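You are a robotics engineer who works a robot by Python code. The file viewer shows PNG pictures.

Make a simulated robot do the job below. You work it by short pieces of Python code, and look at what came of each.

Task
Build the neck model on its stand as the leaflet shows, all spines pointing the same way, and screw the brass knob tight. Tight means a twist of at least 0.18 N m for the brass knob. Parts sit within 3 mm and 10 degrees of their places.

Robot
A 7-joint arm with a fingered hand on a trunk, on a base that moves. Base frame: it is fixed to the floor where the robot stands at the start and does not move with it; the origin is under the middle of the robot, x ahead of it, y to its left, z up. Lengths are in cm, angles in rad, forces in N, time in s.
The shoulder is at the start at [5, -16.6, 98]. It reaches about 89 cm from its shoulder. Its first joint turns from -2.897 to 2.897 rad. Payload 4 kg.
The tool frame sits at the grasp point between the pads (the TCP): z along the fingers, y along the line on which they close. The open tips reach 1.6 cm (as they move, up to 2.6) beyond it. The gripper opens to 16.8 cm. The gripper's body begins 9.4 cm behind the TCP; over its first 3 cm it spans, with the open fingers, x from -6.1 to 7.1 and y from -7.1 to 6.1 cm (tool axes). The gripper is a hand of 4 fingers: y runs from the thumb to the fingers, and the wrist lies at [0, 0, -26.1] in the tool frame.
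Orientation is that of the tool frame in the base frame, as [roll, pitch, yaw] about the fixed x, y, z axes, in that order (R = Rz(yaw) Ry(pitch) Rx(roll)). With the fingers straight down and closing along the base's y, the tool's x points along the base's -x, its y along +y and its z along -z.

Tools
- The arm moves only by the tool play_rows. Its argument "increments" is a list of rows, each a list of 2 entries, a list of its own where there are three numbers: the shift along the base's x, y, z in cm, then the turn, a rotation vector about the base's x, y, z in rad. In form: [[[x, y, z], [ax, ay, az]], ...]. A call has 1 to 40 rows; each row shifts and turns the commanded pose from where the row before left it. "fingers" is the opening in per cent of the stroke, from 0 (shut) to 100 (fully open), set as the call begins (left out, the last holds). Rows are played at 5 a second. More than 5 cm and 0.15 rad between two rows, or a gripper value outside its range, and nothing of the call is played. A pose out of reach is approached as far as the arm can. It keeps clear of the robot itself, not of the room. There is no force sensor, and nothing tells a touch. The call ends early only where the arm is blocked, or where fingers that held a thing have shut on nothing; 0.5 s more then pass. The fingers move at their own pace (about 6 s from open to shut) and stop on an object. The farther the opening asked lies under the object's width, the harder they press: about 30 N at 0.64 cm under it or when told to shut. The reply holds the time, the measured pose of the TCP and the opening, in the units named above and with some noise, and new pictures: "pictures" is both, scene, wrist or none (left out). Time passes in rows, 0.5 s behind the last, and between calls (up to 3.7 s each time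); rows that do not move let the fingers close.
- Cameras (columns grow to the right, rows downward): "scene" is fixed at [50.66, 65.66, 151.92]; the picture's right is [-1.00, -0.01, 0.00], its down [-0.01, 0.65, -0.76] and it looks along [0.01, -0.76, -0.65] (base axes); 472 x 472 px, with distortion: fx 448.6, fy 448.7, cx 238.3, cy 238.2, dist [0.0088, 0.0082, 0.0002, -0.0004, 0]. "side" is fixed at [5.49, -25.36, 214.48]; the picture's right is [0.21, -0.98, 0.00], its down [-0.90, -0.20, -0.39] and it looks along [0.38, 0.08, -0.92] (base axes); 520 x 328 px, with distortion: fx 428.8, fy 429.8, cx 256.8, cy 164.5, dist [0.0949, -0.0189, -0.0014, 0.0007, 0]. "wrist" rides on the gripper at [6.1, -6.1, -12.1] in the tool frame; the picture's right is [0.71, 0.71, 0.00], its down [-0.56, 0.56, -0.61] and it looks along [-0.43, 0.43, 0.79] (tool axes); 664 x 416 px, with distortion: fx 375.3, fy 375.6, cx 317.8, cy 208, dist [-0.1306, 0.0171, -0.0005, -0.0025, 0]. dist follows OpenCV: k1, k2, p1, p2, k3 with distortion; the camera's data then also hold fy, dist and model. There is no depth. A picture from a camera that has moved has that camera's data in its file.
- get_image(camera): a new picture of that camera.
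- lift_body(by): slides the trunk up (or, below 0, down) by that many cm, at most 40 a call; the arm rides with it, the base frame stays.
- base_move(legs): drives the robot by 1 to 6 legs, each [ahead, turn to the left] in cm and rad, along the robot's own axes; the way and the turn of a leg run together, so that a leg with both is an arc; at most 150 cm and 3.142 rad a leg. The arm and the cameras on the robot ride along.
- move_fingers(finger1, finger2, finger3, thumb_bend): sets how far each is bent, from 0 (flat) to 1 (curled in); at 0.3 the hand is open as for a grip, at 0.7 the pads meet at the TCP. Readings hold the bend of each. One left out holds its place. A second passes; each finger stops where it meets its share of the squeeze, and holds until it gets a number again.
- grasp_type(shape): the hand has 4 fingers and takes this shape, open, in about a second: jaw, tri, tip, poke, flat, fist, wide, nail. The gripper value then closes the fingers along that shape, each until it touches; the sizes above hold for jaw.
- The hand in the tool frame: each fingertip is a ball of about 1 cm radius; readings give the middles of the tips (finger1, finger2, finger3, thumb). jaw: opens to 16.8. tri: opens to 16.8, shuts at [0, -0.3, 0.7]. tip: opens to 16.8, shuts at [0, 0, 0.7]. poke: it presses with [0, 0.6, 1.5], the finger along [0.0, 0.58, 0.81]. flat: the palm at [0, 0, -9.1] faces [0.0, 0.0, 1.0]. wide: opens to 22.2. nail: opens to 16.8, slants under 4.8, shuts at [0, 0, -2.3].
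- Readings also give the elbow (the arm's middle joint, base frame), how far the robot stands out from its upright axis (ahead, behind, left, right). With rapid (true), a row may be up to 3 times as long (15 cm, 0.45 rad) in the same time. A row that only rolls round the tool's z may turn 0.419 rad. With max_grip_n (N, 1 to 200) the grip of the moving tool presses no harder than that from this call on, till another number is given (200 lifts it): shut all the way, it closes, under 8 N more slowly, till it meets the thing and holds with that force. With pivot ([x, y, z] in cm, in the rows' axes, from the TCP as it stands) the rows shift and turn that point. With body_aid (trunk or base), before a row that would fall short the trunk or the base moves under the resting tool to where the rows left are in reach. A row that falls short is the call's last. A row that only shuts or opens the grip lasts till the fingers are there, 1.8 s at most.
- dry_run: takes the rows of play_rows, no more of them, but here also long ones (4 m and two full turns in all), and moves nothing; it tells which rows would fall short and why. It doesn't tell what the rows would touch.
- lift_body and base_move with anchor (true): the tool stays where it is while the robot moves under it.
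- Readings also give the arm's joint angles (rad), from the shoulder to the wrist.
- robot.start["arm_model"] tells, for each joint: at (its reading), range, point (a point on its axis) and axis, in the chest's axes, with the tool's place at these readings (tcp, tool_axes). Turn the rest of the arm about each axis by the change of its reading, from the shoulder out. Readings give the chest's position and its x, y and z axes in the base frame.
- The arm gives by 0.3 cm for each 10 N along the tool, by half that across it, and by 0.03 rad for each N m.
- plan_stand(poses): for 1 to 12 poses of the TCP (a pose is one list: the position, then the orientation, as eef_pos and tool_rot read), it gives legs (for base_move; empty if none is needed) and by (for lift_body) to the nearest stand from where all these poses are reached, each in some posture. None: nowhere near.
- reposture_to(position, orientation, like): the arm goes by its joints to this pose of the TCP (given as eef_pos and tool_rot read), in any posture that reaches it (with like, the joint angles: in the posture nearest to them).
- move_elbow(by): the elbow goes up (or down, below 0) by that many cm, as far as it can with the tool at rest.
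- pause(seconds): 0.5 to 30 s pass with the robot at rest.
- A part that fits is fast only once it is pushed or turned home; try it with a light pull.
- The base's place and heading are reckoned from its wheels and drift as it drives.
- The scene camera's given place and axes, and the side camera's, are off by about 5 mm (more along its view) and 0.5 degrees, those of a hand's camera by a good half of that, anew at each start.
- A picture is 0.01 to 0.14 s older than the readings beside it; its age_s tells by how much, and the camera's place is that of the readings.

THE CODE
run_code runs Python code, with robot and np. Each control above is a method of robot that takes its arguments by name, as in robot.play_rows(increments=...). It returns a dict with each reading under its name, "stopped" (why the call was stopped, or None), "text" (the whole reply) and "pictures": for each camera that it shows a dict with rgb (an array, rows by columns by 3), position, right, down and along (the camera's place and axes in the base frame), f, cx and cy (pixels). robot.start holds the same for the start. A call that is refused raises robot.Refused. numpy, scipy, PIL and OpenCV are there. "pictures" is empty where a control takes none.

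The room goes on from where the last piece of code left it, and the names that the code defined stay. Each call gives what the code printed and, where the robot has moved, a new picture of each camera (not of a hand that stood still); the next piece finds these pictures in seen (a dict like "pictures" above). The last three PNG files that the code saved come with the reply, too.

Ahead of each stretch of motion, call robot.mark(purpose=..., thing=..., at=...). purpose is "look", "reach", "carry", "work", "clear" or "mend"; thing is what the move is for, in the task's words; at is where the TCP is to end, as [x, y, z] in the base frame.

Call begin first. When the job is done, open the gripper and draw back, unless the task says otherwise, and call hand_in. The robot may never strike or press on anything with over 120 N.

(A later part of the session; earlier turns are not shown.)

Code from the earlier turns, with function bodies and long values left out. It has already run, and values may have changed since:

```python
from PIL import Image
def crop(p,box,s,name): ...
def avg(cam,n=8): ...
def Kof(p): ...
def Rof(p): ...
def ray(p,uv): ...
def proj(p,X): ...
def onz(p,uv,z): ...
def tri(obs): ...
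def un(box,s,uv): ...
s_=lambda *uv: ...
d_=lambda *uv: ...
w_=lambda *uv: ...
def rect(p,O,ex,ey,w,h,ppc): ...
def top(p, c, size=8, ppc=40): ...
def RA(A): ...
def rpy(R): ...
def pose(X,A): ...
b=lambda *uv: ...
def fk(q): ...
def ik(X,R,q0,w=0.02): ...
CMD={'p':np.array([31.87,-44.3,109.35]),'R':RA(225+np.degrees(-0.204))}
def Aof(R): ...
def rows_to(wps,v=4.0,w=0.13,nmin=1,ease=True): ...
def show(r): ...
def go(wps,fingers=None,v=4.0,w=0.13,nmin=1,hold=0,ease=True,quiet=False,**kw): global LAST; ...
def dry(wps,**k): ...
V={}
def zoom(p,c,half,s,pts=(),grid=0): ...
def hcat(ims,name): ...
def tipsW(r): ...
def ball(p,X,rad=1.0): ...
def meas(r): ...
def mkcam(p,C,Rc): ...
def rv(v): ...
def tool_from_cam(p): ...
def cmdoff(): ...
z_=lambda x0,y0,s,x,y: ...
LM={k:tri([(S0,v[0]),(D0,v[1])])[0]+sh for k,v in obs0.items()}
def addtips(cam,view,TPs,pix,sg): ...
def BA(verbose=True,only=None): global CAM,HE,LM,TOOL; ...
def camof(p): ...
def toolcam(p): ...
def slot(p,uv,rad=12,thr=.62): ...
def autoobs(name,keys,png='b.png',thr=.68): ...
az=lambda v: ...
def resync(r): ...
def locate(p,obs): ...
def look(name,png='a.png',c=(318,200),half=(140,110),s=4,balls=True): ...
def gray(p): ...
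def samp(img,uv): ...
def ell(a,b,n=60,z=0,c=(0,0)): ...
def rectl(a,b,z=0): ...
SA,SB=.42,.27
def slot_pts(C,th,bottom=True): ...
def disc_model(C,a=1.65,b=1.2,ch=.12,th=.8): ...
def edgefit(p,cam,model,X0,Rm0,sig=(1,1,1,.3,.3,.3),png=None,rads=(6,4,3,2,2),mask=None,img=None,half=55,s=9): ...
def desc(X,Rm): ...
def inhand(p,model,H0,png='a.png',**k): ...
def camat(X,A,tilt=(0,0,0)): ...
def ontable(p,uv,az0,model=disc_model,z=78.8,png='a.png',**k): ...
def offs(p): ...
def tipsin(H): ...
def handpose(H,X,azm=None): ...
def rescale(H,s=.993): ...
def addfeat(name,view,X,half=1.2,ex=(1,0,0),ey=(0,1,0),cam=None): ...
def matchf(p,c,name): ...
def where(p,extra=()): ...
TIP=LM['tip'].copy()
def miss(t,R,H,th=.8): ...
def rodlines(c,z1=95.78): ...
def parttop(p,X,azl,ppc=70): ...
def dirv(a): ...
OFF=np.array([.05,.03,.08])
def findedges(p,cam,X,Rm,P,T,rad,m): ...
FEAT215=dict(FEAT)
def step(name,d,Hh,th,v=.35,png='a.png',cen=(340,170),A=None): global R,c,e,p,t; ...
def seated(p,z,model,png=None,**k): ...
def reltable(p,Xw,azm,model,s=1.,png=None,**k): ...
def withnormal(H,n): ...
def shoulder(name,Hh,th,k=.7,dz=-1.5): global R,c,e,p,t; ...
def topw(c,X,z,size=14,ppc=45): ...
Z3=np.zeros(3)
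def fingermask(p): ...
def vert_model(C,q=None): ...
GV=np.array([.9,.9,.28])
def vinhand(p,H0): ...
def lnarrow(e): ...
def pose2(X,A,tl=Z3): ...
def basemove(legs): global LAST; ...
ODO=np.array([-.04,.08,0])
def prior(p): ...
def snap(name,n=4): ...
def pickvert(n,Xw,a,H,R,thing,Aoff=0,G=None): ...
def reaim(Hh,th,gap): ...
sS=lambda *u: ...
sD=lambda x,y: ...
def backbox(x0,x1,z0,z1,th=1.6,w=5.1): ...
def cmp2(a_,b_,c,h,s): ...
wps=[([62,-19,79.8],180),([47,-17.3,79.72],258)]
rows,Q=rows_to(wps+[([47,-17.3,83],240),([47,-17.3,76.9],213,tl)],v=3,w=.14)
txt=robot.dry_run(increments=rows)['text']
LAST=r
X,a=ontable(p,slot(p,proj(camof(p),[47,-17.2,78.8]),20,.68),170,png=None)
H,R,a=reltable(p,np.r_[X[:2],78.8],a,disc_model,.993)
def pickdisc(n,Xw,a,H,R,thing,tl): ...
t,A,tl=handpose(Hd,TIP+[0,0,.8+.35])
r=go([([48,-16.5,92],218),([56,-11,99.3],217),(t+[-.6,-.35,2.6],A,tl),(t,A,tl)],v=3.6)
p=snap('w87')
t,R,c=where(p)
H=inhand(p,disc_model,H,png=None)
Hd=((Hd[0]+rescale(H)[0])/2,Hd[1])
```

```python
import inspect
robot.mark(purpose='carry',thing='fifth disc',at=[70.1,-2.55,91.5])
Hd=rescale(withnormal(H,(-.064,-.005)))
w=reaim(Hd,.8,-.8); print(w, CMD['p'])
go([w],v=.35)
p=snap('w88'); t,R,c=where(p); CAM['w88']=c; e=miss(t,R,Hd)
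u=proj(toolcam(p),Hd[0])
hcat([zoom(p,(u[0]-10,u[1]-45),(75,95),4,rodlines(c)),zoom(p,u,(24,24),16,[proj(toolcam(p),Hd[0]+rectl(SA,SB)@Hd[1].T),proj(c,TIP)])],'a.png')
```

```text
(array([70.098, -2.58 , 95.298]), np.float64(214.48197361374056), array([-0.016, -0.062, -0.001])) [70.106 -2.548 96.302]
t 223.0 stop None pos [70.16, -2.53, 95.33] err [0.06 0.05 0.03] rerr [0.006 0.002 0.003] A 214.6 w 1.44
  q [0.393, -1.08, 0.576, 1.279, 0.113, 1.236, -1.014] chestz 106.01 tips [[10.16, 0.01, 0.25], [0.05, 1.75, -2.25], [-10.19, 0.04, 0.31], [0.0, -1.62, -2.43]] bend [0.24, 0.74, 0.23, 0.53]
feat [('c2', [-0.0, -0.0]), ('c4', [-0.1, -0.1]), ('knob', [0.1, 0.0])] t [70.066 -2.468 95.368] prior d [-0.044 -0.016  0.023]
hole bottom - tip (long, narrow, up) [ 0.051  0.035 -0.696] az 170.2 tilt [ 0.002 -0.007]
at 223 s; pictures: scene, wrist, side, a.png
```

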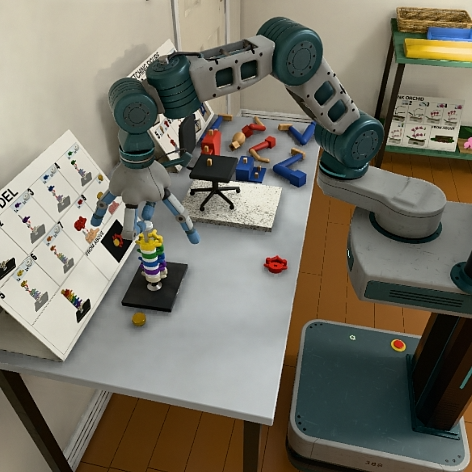

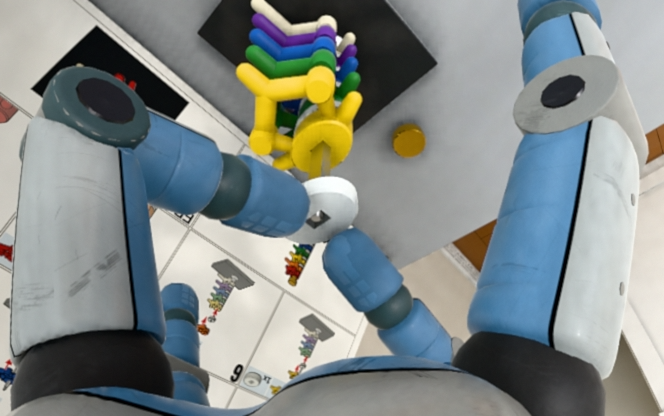

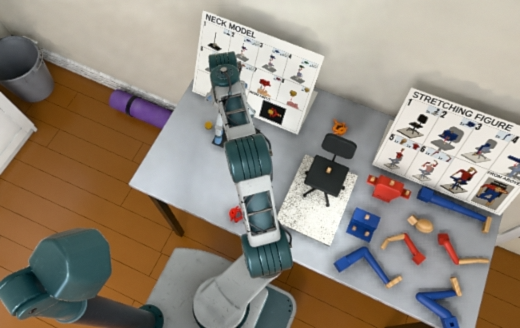

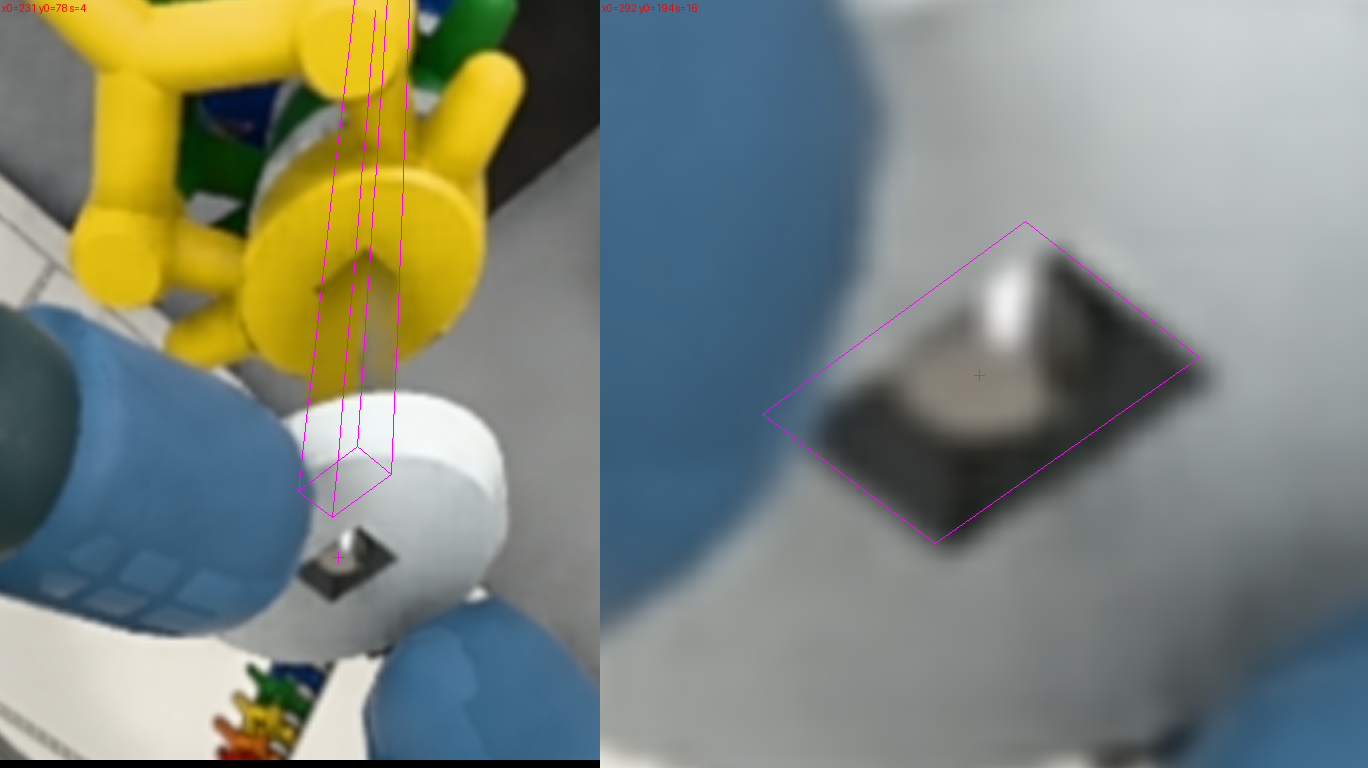

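```python
print(Hd[0])
H=inhand(p,disc_model,Hd,png='a.png',rads=(4,3,2,2))
u=slot(p,proj(toolcam(p),H[0]),16,.7); print(u,proj(toolcam(p),H[0]),proj(toolcam(p),Hd[0]),proj(c,TIP))
H2=rescale(withnormal(H,(-.064,-.005))); miss(t,R,H2)
hcat([zoom(V['w87'],(316,218),(24,24),14,[proj(toolcam(p),Hd[0]+rectl(SA,SB)@Hd[1].T)]),zoom(p,(316,218),(24,24),14,[proj(toolcam(p),H2[0]+rectl(SA,SB)@H2[1].T),proj(c,TIP)])],'b.png')
```

```text
[ 0.031 -0.025 -1.579]
in tool [-0.037  0.102 -1.474] axis [ 0.998 -0.005 -0.058] normal [-0.058  0.023 -0.998] 98 0.1
None [316.898 219.192] [315.706 218.128] [315.708 217.454]
hole bottom - tip (long, narrow, up) [ 0.024 -0.049 -0.727] az 169.9 tilt [ 0.002 -0.007]
at 223 s; pictures: a.png, b.png
```

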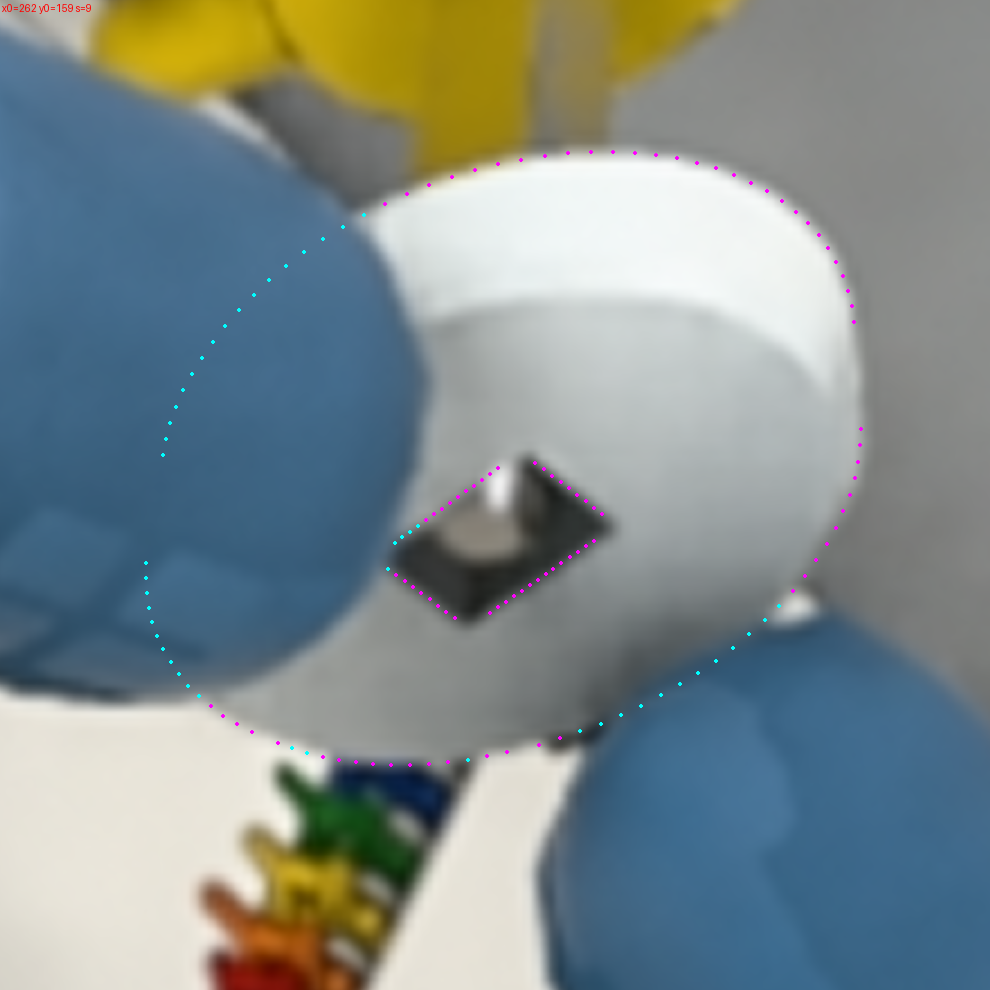

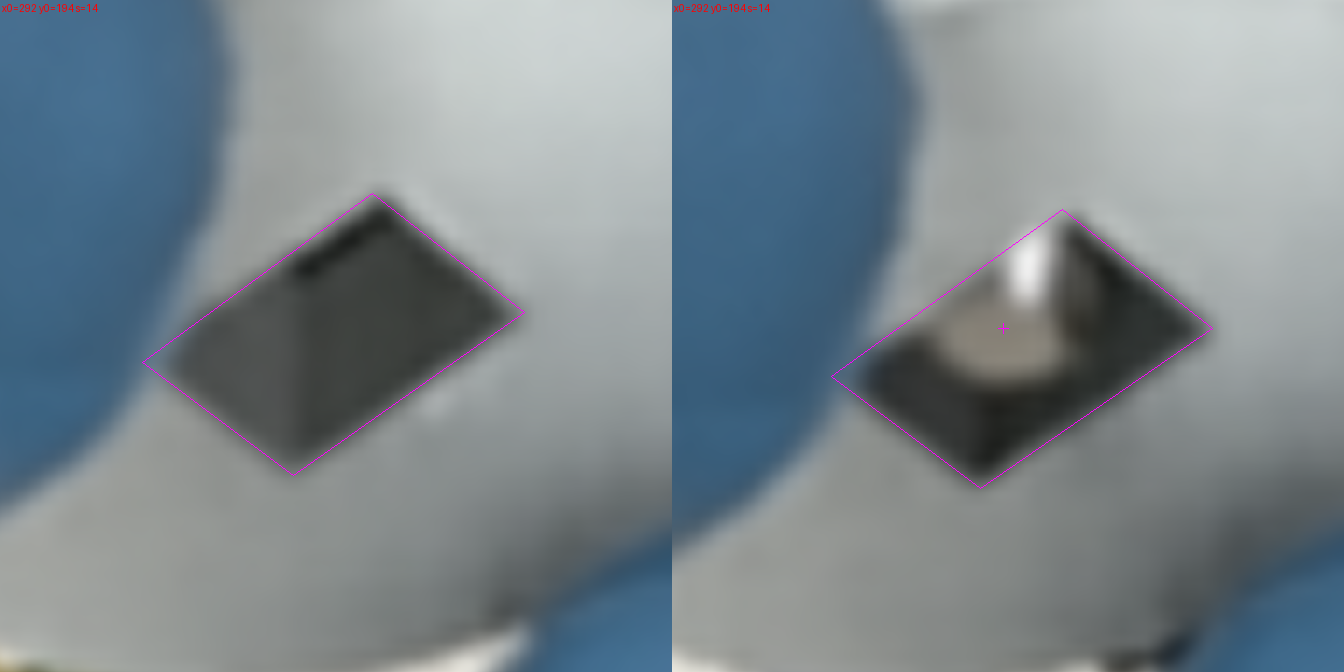

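```python
Hd=H2; e=miss(t,R,Hd)
shoulder('w89',Hd,.8,k=.55,dz=-1.6)
H=inhand(p,disc_model,Hd,png=None,rads=(4,3,2,2))
```

```text
hole bottom - tip (long, narrow, up) [ 0.024 -0.049 -0.727] az 169.9 tilt [ 0.002 -0.007]
t 224.5 stop None pos [70.21, -2.5, 94.41] err [ 0.1   0.11 -0.02] rerr [0.007 0.002 0.003] A 214.7 w 1.48
  q [0.4, -1.086, 0.586, 1.295, 0.105, 1.21, -1.007] chestz 106.01 tips [[10.16, 0.01, 0.25], [0.05, 1.75, -2.25], [-10.19, 0.04, 0.31], [0.07, -1.61, -2.28]] bend [0.24, 0.74, 0.23, 0.53]
feat [('c2', [-0.1, -0.2]), ('c4', [-0.1, -0.1]), ('knob', [0.3, 0.3])] t [70.07  -2.492 94.44 ] prior d [-0.064 -0.04   0.082]
hole bottom - tip (long, narrow, up) [ 0.015 -0.026 -1.655] az 169.8 tilt [ 0.003 -0.007]
in tool [-0.04   0.112 -1.485] axis [ 0.998 -0.056  0.017] normal [ 0.016 -0.003 -1.   ] 96 0.16
at 225 s; pictures: scene, wrist, side, a.png
```

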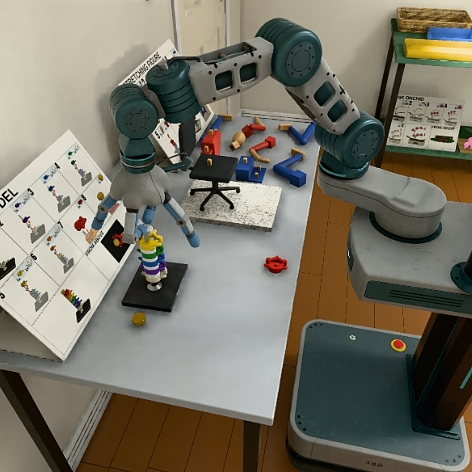

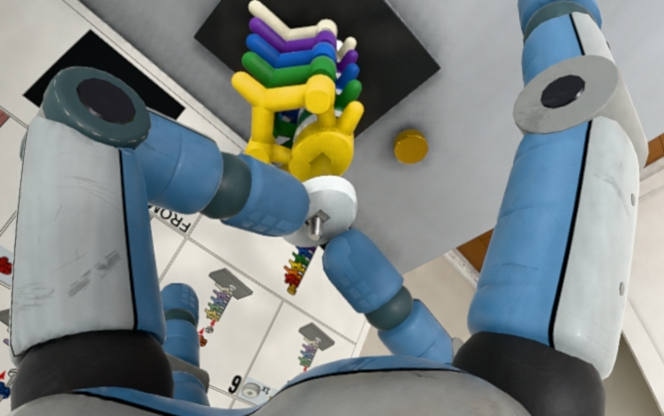

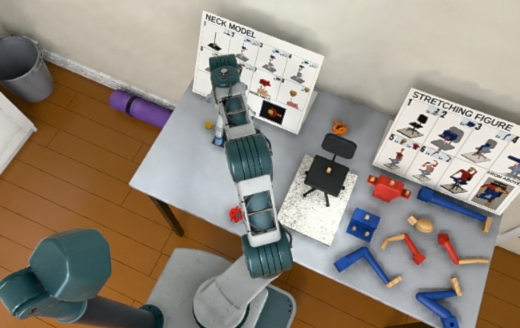

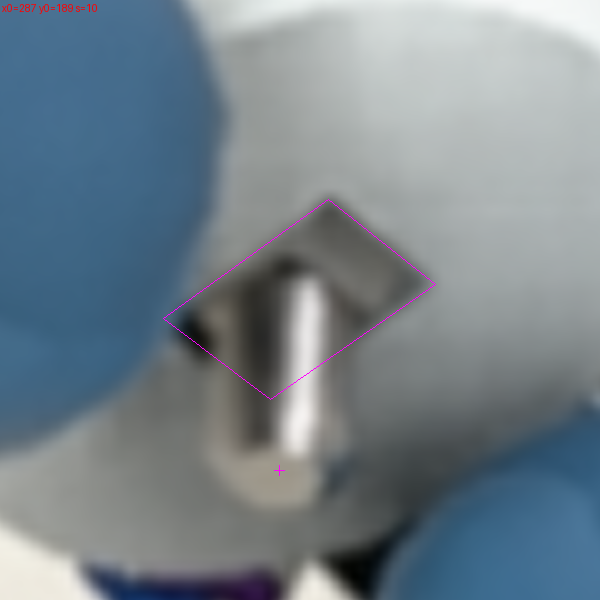

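```python
go([(np.r_[CMD['p'][:2],91.5],CMD['A'])],v=.7)
p=snap('w90'); t,R,c=where(p); CAM['w90']=c; e=miss(t,R,Hd)
H=inhand(p,disc_model,Hd,png='a.png',rads=(4,3,2,2)); seated(p,93.0,disc_model)
```

```text
t 226.4 stop None pos [70.14, -2.72, 91.51] err [ 0.03 -0.11  0.01] rerr [ 0.007 -0.     0.003] A 214.7 w 1.47
  q [0.414, -1.1, 0.625, 1.337, 0.087, 1.129, -0.988] chestz 106.01 tips [[10.16, 0.01, 0.25], [0.05, 1.75, -2.25], [-10.19, 0.04, 0.31], [0.07, -1.61, -2.28]] bend [0.24, 0.74, 0.23, 0.53]
feat [('c2', [-0.1, 0.0]), ('c4', [-0.1, -0.0]), ('knob', [0.2, -0.0])] t [70.09  -2.532 91.486] prior d [-0.046 -0.021  0.002]
hole bottom - tip (long, narrow, up) [-0.009  0.011 -4.609] az 169.9 tilt [ 0.    -0.008]
in tool [-0.044  0.115 -1.474] axis [ 0.999 -0.034 -0.033] normal [-0.032  0.03  -0.999] 71 0.16
seat X [70.102 -2.4   92.971] az 171.9 normal [-0.021  0.021] expected 93.0 68 0.18
at 226 s; pictures: scene, wrist, side, a.png
```

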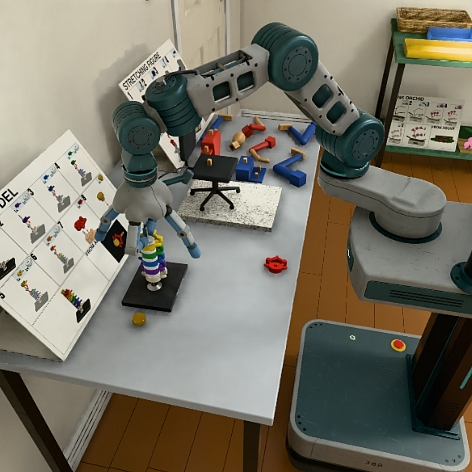

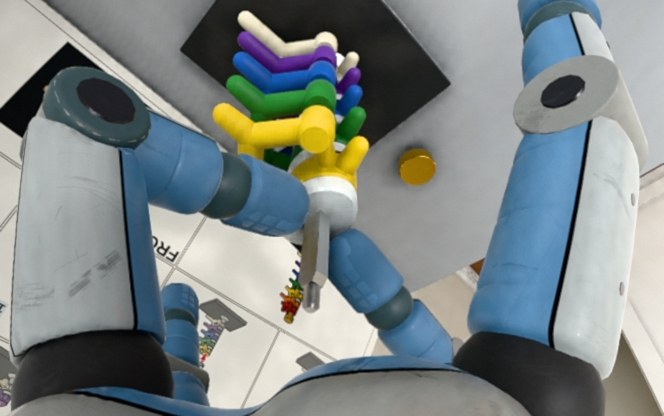

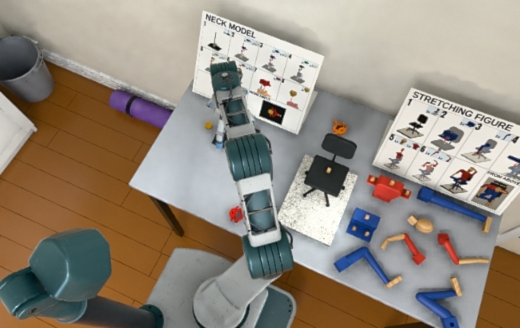

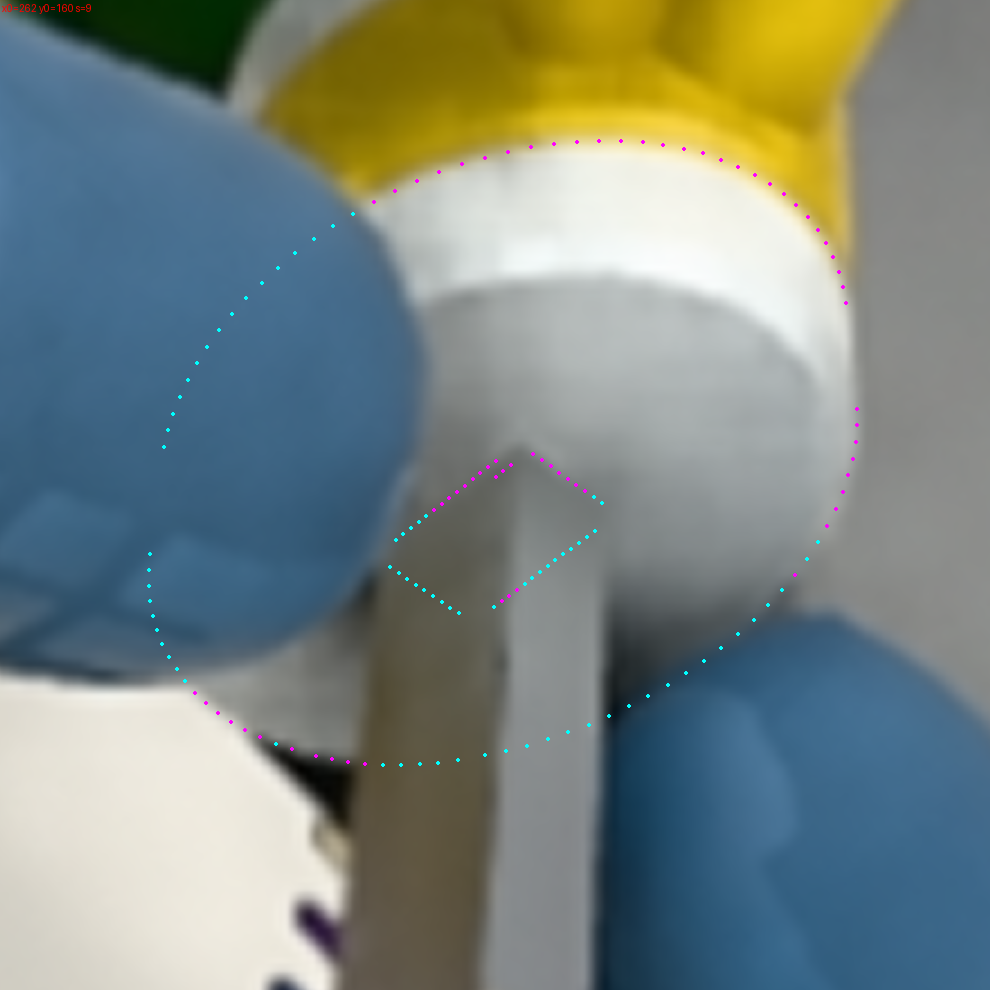

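```python
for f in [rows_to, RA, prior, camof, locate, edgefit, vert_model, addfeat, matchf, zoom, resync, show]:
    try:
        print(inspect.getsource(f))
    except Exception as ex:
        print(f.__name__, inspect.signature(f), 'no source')
q=V['w80']; c80=camof(q); u=proj(c80,LM['orange']); print(u,LM['orange'],GV, q['cmd']['p'], q['cmd']['A'])
Image.fromarray(q['rgb'].astype(np.uint8)).resize((1328,832)).save('a.png')
zoom(q,u,(40,40),10,[u]).save('b.png')
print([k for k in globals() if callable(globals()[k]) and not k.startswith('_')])
```

```text
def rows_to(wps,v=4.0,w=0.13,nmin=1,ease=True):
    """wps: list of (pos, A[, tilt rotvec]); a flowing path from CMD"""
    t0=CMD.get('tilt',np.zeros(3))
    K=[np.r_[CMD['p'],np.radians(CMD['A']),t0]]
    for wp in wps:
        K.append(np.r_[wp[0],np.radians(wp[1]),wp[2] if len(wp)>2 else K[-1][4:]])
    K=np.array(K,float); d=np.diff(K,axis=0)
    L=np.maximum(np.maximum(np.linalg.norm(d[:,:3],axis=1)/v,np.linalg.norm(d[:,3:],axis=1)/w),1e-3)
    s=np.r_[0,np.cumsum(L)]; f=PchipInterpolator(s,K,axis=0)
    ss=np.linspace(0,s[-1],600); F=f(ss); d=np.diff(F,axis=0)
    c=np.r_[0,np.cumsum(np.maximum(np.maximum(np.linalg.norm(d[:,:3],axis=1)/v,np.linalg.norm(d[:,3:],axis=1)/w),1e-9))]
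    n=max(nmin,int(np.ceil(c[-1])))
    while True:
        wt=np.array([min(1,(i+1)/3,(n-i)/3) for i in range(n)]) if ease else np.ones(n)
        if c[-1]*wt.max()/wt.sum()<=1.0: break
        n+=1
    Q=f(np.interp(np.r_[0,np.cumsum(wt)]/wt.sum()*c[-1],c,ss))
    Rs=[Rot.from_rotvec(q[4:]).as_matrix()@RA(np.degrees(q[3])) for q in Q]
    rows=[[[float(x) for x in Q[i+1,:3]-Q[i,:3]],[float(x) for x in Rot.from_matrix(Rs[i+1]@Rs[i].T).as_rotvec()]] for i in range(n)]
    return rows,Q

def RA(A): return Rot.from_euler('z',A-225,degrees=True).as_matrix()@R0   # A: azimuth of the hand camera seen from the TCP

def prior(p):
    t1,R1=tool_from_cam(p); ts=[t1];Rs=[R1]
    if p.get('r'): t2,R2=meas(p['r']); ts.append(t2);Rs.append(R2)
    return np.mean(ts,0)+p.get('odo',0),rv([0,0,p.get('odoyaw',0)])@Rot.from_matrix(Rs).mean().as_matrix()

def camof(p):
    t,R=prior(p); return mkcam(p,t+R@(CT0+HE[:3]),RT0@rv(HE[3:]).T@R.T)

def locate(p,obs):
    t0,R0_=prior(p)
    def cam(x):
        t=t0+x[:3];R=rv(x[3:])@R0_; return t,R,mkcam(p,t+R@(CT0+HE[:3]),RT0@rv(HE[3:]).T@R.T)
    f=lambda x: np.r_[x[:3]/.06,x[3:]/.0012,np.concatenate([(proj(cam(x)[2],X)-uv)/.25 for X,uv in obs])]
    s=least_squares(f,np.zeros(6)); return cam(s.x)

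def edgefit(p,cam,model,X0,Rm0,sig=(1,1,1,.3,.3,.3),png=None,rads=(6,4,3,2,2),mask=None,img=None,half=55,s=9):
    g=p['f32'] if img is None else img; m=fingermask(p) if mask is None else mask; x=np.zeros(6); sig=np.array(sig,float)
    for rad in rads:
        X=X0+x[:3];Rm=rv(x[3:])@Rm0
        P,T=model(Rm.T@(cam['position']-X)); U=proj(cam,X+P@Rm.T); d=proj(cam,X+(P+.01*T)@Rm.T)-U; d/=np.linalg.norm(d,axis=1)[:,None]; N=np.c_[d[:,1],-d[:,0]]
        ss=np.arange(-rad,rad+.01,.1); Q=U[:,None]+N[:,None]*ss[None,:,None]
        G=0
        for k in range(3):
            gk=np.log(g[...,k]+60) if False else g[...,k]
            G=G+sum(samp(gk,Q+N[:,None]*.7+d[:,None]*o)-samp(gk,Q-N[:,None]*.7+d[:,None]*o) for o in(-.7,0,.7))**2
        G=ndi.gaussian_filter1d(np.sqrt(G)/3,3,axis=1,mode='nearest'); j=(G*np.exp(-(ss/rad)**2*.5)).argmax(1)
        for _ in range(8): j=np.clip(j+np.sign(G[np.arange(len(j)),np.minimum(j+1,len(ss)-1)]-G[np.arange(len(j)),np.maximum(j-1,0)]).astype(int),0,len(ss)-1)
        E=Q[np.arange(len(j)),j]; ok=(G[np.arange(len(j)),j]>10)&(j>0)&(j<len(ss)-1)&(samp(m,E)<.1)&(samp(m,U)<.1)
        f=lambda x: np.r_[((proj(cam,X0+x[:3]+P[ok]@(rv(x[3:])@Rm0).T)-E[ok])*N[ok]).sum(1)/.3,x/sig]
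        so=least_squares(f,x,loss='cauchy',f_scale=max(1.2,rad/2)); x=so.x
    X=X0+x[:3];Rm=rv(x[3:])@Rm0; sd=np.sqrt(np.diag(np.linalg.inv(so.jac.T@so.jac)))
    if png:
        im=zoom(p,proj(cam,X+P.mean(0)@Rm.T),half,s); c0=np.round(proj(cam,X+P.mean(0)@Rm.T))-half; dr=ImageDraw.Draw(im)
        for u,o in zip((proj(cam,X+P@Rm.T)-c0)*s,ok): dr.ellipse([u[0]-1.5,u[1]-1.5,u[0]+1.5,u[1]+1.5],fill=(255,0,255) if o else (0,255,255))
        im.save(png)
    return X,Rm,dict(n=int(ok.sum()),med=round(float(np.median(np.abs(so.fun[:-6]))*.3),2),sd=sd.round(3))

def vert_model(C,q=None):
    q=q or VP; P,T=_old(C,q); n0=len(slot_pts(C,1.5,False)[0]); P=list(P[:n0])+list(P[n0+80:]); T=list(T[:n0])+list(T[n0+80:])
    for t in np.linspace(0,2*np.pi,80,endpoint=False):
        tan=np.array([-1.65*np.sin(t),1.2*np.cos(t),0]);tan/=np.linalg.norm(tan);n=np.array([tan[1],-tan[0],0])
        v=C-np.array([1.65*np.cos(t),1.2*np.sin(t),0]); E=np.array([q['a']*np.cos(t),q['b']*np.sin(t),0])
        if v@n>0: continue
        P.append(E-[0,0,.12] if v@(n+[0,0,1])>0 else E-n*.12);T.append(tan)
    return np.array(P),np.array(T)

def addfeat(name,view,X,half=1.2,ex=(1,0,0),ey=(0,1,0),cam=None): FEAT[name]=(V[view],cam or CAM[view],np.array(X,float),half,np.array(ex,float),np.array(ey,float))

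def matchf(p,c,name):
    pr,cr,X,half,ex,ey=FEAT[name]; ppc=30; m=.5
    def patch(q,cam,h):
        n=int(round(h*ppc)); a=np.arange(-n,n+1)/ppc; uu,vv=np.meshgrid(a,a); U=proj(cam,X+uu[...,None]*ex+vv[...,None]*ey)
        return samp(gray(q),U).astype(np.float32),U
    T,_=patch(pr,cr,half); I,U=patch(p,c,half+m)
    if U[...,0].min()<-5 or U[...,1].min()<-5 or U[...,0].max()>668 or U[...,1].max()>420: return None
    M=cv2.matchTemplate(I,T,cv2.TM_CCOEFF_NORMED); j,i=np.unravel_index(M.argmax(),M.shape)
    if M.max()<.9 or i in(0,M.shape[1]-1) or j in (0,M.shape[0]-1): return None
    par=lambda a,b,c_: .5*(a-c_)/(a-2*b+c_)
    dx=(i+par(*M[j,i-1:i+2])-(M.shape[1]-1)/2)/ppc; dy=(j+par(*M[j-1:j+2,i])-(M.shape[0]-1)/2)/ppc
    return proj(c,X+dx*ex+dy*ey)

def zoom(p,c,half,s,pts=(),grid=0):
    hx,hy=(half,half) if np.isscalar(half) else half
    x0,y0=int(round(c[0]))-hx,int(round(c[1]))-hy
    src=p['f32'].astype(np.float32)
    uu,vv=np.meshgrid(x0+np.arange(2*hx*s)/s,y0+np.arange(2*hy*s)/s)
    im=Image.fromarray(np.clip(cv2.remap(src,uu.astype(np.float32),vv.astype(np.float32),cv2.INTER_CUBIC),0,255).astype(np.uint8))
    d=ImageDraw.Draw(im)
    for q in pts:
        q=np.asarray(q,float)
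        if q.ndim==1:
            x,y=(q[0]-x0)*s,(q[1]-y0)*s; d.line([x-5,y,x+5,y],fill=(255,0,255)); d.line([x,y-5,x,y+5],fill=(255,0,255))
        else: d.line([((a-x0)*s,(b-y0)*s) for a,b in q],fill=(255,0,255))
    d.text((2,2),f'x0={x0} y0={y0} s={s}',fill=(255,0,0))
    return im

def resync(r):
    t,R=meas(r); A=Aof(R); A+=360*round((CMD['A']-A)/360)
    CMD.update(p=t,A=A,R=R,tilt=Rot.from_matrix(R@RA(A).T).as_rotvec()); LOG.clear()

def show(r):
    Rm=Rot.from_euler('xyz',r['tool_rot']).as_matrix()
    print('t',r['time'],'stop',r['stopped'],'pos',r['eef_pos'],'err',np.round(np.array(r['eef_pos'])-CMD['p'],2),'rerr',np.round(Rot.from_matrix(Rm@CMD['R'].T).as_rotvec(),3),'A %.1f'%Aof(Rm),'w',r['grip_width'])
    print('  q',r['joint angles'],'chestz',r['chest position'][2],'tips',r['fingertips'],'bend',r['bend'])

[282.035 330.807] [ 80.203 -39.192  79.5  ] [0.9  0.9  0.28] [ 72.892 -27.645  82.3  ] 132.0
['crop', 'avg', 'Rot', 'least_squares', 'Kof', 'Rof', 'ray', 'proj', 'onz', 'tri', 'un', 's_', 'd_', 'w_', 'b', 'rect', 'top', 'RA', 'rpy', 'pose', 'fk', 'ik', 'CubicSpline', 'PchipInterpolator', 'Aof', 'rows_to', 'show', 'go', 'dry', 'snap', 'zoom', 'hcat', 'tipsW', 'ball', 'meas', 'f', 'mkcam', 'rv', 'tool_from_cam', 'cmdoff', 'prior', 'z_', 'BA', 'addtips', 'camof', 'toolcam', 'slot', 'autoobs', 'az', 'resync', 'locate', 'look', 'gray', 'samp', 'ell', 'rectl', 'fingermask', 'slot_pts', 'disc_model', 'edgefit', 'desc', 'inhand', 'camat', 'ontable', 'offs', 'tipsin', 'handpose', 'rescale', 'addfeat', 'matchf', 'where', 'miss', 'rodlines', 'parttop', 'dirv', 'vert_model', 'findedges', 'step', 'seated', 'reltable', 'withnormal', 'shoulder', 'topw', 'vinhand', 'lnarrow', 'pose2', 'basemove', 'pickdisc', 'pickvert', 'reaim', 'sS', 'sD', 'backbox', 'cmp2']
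at 226 s; pictures: a.png, b.png
```

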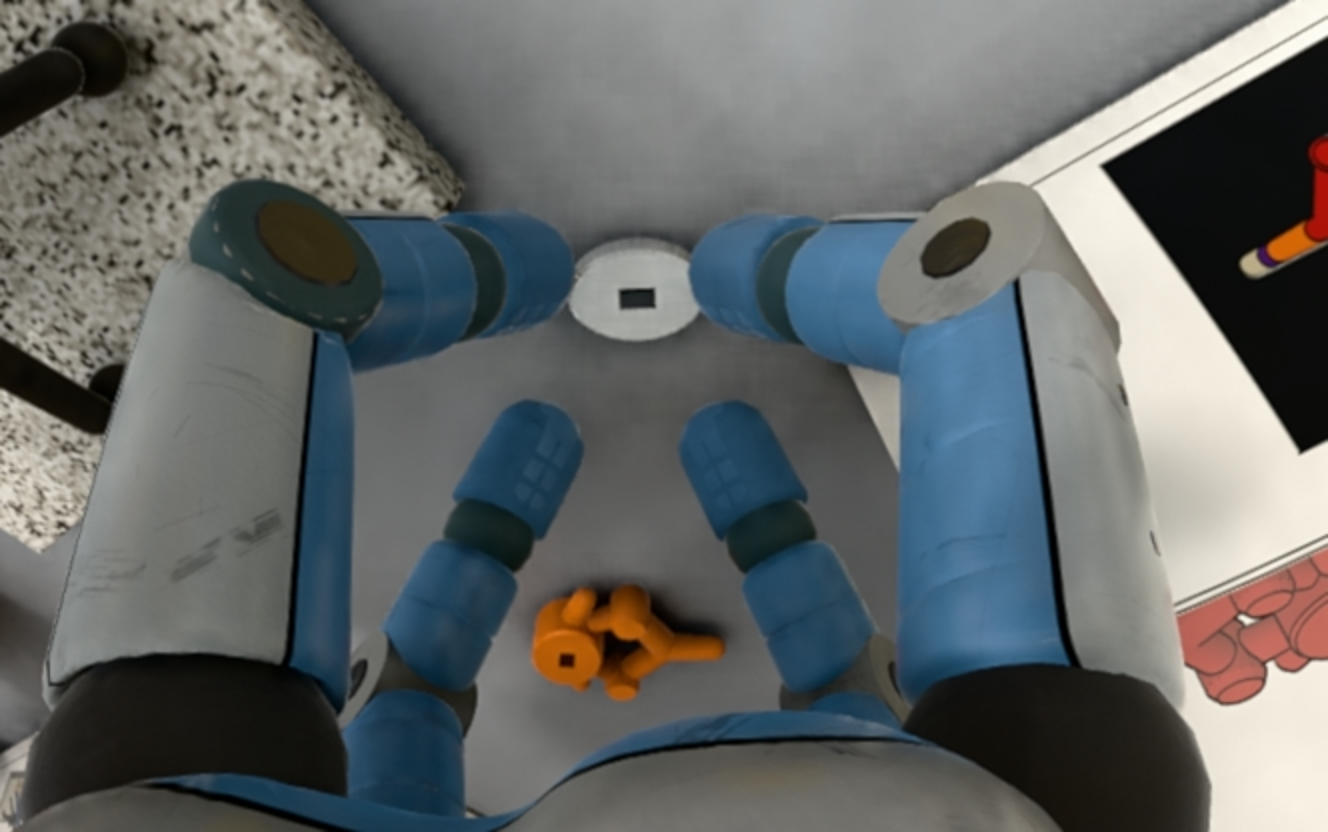

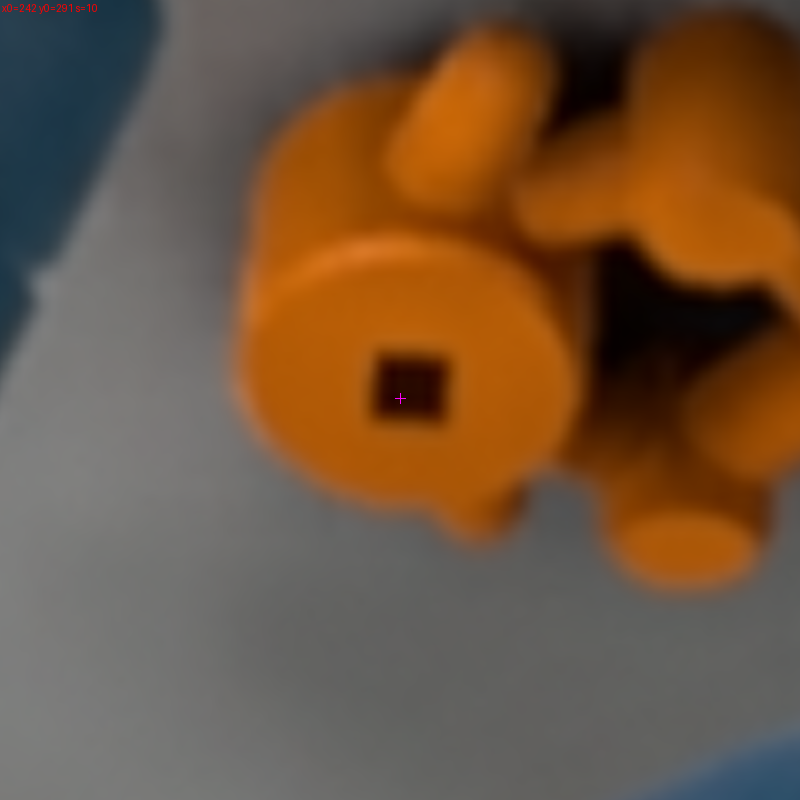

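```python
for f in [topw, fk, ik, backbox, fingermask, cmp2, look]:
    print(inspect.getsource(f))
q=V['w80']
Ho,Ro,a=reltable(q,LM['orange'],303,vert_model,png='a.png',rads=(4,3,2,2))
print(onz(c80,[283,329.8],79.4), onz(c80,[358,324],78.7))
print(robot.start['arm_model']); print({k:v for k,v in LAST.items() if k not in('pictures','text')})
```

```text
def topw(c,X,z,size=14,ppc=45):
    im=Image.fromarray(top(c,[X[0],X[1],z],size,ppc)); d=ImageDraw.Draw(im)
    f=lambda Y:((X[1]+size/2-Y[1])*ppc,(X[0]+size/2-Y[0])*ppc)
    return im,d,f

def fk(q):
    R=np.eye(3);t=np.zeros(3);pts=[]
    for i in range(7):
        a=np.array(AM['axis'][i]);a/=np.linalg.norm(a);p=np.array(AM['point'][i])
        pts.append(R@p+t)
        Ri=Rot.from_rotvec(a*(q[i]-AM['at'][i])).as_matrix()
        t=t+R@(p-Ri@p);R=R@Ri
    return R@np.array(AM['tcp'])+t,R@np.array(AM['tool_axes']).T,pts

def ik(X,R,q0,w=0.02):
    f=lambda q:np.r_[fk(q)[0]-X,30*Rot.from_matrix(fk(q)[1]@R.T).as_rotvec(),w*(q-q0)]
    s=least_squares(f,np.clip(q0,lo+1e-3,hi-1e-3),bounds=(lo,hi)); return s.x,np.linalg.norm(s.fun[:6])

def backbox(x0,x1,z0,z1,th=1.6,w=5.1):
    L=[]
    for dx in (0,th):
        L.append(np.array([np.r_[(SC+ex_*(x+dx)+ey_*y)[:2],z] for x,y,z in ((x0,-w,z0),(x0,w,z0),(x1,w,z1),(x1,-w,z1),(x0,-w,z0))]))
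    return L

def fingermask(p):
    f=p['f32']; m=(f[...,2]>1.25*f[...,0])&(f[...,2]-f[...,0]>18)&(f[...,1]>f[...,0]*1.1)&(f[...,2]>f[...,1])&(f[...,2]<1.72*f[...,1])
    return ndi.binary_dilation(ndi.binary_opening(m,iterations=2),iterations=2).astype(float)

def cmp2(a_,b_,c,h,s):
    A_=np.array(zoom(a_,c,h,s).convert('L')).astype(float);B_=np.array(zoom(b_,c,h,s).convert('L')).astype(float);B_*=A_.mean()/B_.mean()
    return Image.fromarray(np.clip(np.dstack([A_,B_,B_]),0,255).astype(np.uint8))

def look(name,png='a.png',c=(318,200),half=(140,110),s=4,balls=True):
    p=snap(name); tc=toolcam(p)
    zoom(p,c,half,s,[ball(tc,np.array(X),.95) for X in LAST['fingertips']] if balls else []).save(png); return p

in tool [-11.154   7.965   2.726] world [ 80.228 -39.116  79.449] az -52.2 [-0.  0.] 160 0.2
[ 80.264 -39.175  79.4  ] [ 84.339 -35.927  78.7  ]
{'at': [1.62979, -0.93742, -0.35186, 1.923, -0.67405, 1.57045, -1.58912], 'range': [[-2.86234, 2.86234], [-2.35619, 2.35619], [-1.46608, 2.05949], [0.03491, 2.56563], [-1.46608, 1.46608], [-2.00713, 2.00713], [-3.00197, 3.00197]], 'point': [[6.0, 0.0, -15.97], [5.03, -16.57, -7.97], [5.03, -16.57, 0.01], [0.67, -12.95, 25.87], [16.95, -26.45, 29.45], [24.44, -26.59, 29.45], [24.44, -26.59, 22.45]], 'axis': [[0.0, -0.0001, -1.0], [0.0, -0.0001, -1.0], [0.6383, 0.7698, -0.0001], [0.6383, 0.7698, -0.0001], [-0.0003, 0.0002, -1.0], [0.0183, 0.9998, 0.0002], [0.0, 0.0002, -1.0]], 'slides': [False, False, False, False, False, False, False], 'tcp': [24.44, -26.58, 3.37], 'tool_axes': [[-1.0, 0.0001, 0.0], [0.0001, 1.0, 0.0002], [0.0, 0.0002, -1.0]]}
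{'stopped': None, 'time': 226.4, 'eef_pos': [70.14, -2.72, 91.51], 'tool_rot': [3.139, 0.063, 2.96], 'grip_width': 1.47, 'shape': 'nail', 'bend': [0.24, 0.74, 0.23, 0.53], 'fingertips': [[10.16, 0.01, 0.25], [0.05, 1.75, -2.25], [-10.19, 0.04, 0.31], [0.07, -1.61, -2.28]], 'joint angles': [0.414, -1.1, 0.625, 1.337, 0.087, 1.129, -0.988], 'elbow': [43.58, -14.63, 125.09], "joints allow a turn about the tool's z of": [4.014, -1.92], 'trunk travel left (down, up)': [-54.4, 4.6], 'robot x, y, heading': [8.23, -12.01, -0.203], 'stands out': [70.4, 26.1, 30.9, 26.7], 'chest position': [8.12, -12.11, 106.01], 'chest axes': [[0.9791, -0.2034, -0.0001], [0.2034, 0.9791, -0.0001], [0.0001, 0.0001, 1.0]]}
at 226 s; pictures: a.png
```

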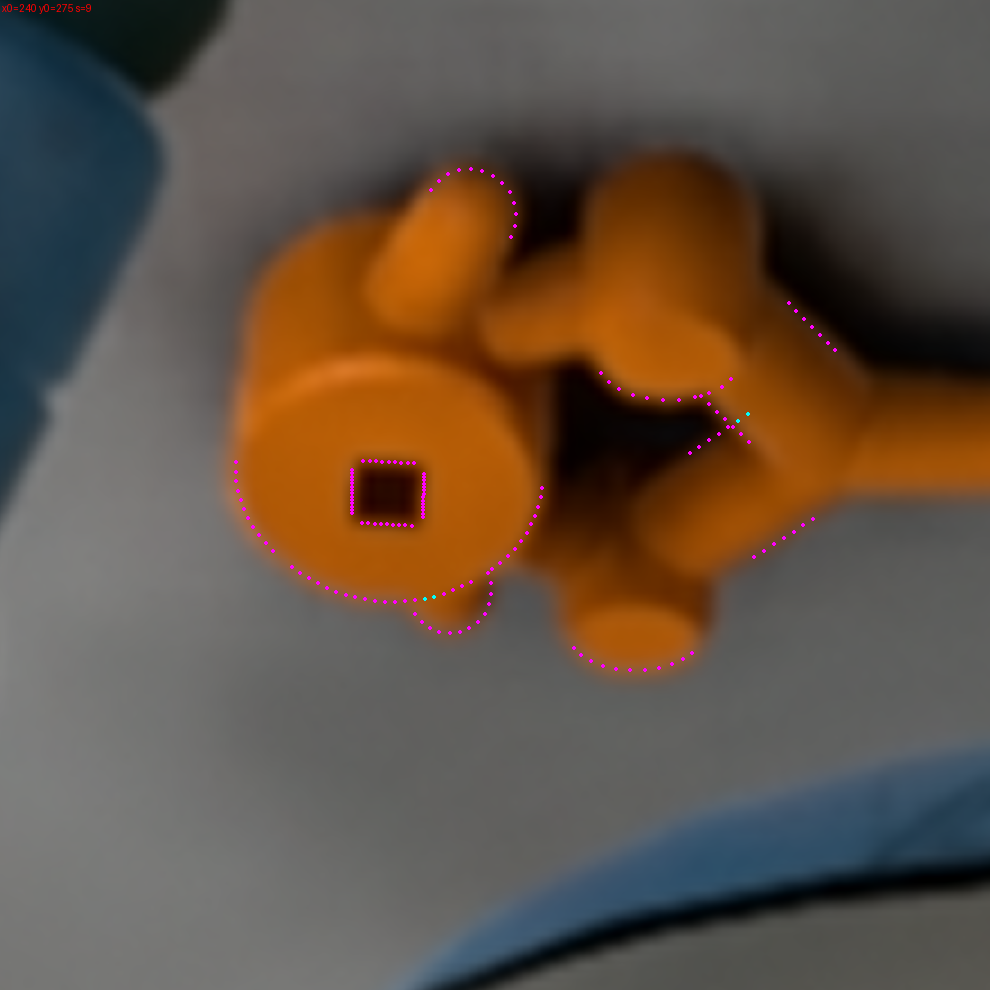

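```python
LM['orange']=np.array([80.24,-39.14,79.45]); aO=-52.2
robot.mark(purpose='clear',thing='fifth disc',at=[70.1,-2.6,100])
go([(CMD['p'],CMD['A'])],fingers=22,hold=1,max_grip_n=200)
go([(np.r_[CMD['p'][:2],95.5],CMD['A']),(np.r_[CMD['p'][:2],100],CMD['A'],Z3)],v=1.8)
q=snap('w91'); seated(q,93.0,disc_model,png='a.png')
```

```text
t 227.8 stop None pos [70.14, -2.72, 91.53] err [ 0.03 -0.11  0.03] rerr [ 0.007 -0.     0.003] A 214.7 w 3.72
  q [0.414, -1.1, 0.625, 1.337, 0.087, 1.129, -0.988] chestz 106.01 tips [[12.38, 0.01, -1.24], [0.02, 2.82, -2.3], [-12.5, 0.01, -1.13], [-0.01, -2.81, -2.36]] bend [0.05, 0.68, 0.05, 0.45]
t 229.7 stop None pos [70.21, -2.47, 100.05] err [0.1  0.14 0.05] rerr [ 0.002 -0.002  0.005] A 214.8 w 3.72
  q [0.304, -0.934, 0.557, 1.145, 0.0, 1.436, -0.963] chestz 106.01 tips [[12.38, 0.01, -1.31], [0.02, 2.82, -2.3], [-12.43, 0.02, -1.33], [-0.01, -2.81, -2.36]] bend [0.04, 0.68, 0.04, 0.45]
seat X [70.117 -2.419 93.069] az 171.5 normal [ 0.074 -0.021] expected 93.0 127 0.11
at 230 s; pictures: scene, wrist, side, a.png
```

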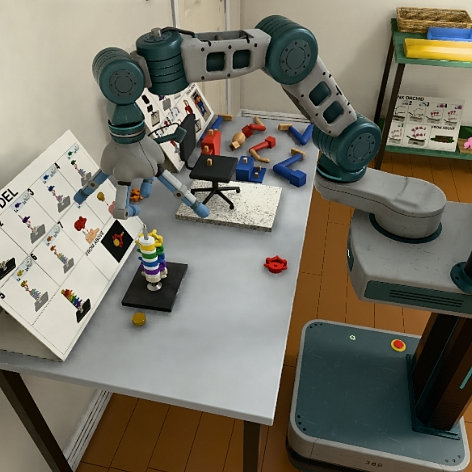

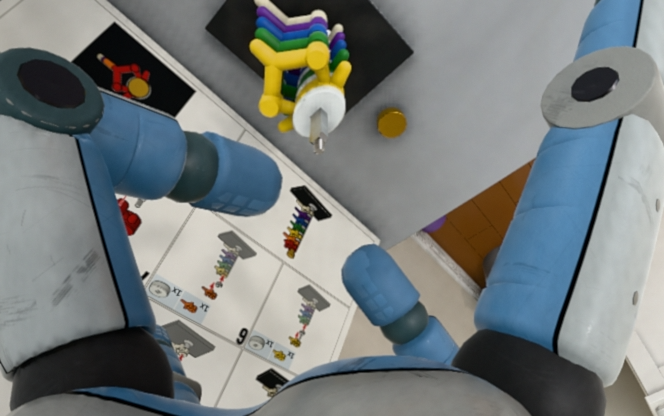

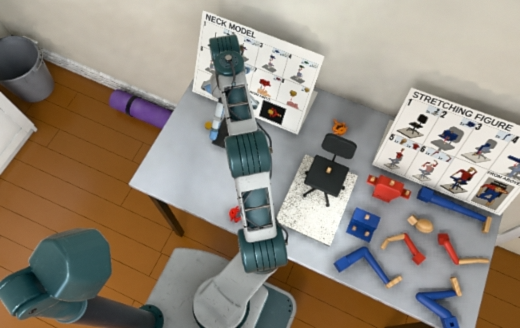

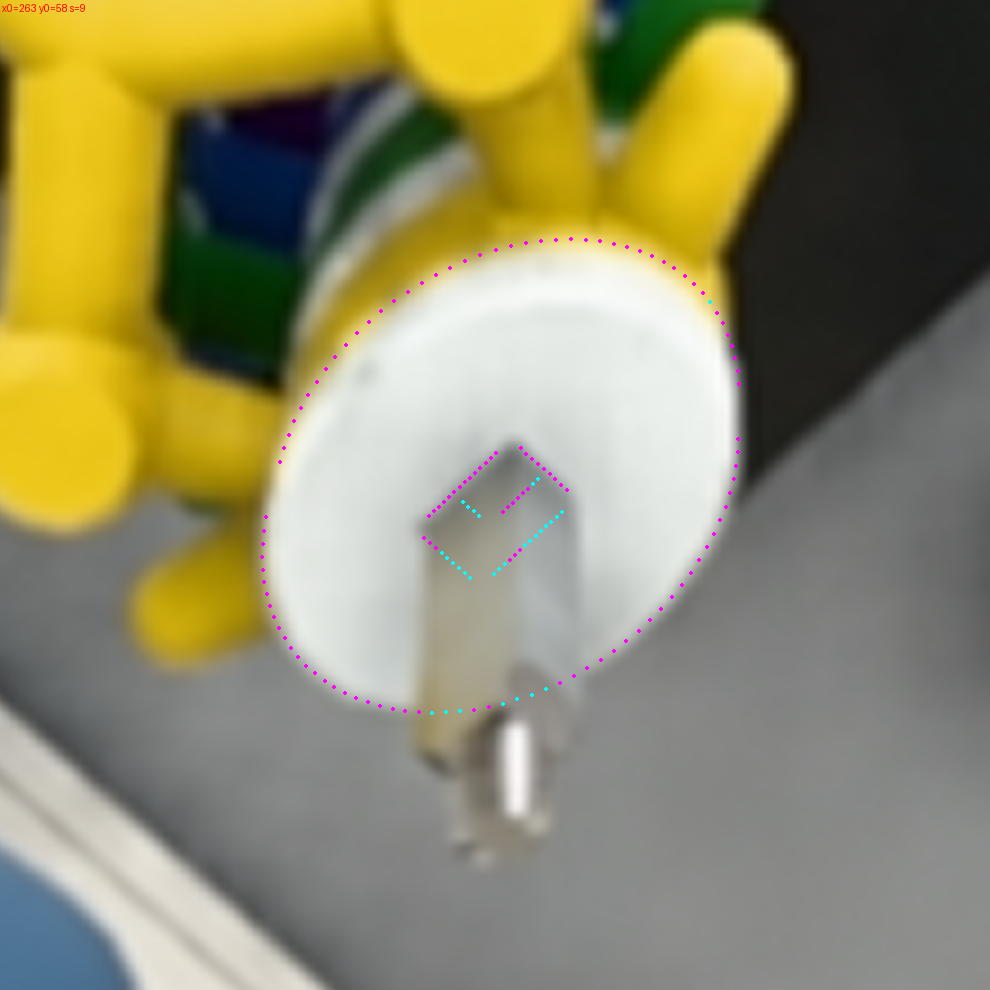

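```python
gO=LM['orange']+1.27*dirv(aO+90)-OFF-ODO; gO[2]=82.5
robot.mark(purpose='reach',thing='orange vertebra',at=[float(gO[0]),float(gO[1]),79.7])
LAST=robot.grasp_type(shape='jaw'); show(LAST)
hd=np.array([np.cos(-.203),np.sin(-.203),0])
for adv in (4,5.5,7):
    s=-hd*adv
    print('adv',adv)
    dry([(np.r_[77,-24,101]+s,60),(np.r_[gO[:2],99]+s,aO),(np.r_[gO[:2],79.7]+s,aO)],v=5,w=.2)
```

```text
t 230.6 stop None pos [70.18, -2.5, 100.02] err [0.07 0.11 0.02] rerr [ 0.003 -0.     0.005] A 214.8 w 16.69
  q [0.304, -0.934, 0.557, 1.147, -0.002, 1.435, -0.962] chestz 106.01 tips [[9.39, -0.05, 0.7], [0.01, 8.95, 0.84], [-9.37, 0.05, 0.54], [-0.01, -9.33, 0.71]] bend [0.3, 0.32, 0.3, 0.3]
adv 4
30 every row is in reach
fingertips at the last pose, as now bent (base frame): [[76.2, -46.9, 79.1], [68.6, -36.5, 78.9], [78.6, -28.3, 79.1], [86.6, -38.8, 79.0]]
adv 5.5
30 every row is in reach
fingertips at the last pose, as now bent (base frame): [[74.7, -46.6, 79.1], [67.1, -36.2, 78.9], [77.1, -28.0, 79.1], [85.1, -38.5, 79.0]]
adv 7
30 every row is in reach
fingertips at the last pose, as now bent (base frame): [[73.2, -46.3, 79.1], [65.6, -35.9, 78.9], [75.6, -27.7, 79.1], [83.6, -38.2, 79.0]]
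at 231 s; pictures: scene, wrist, side
```

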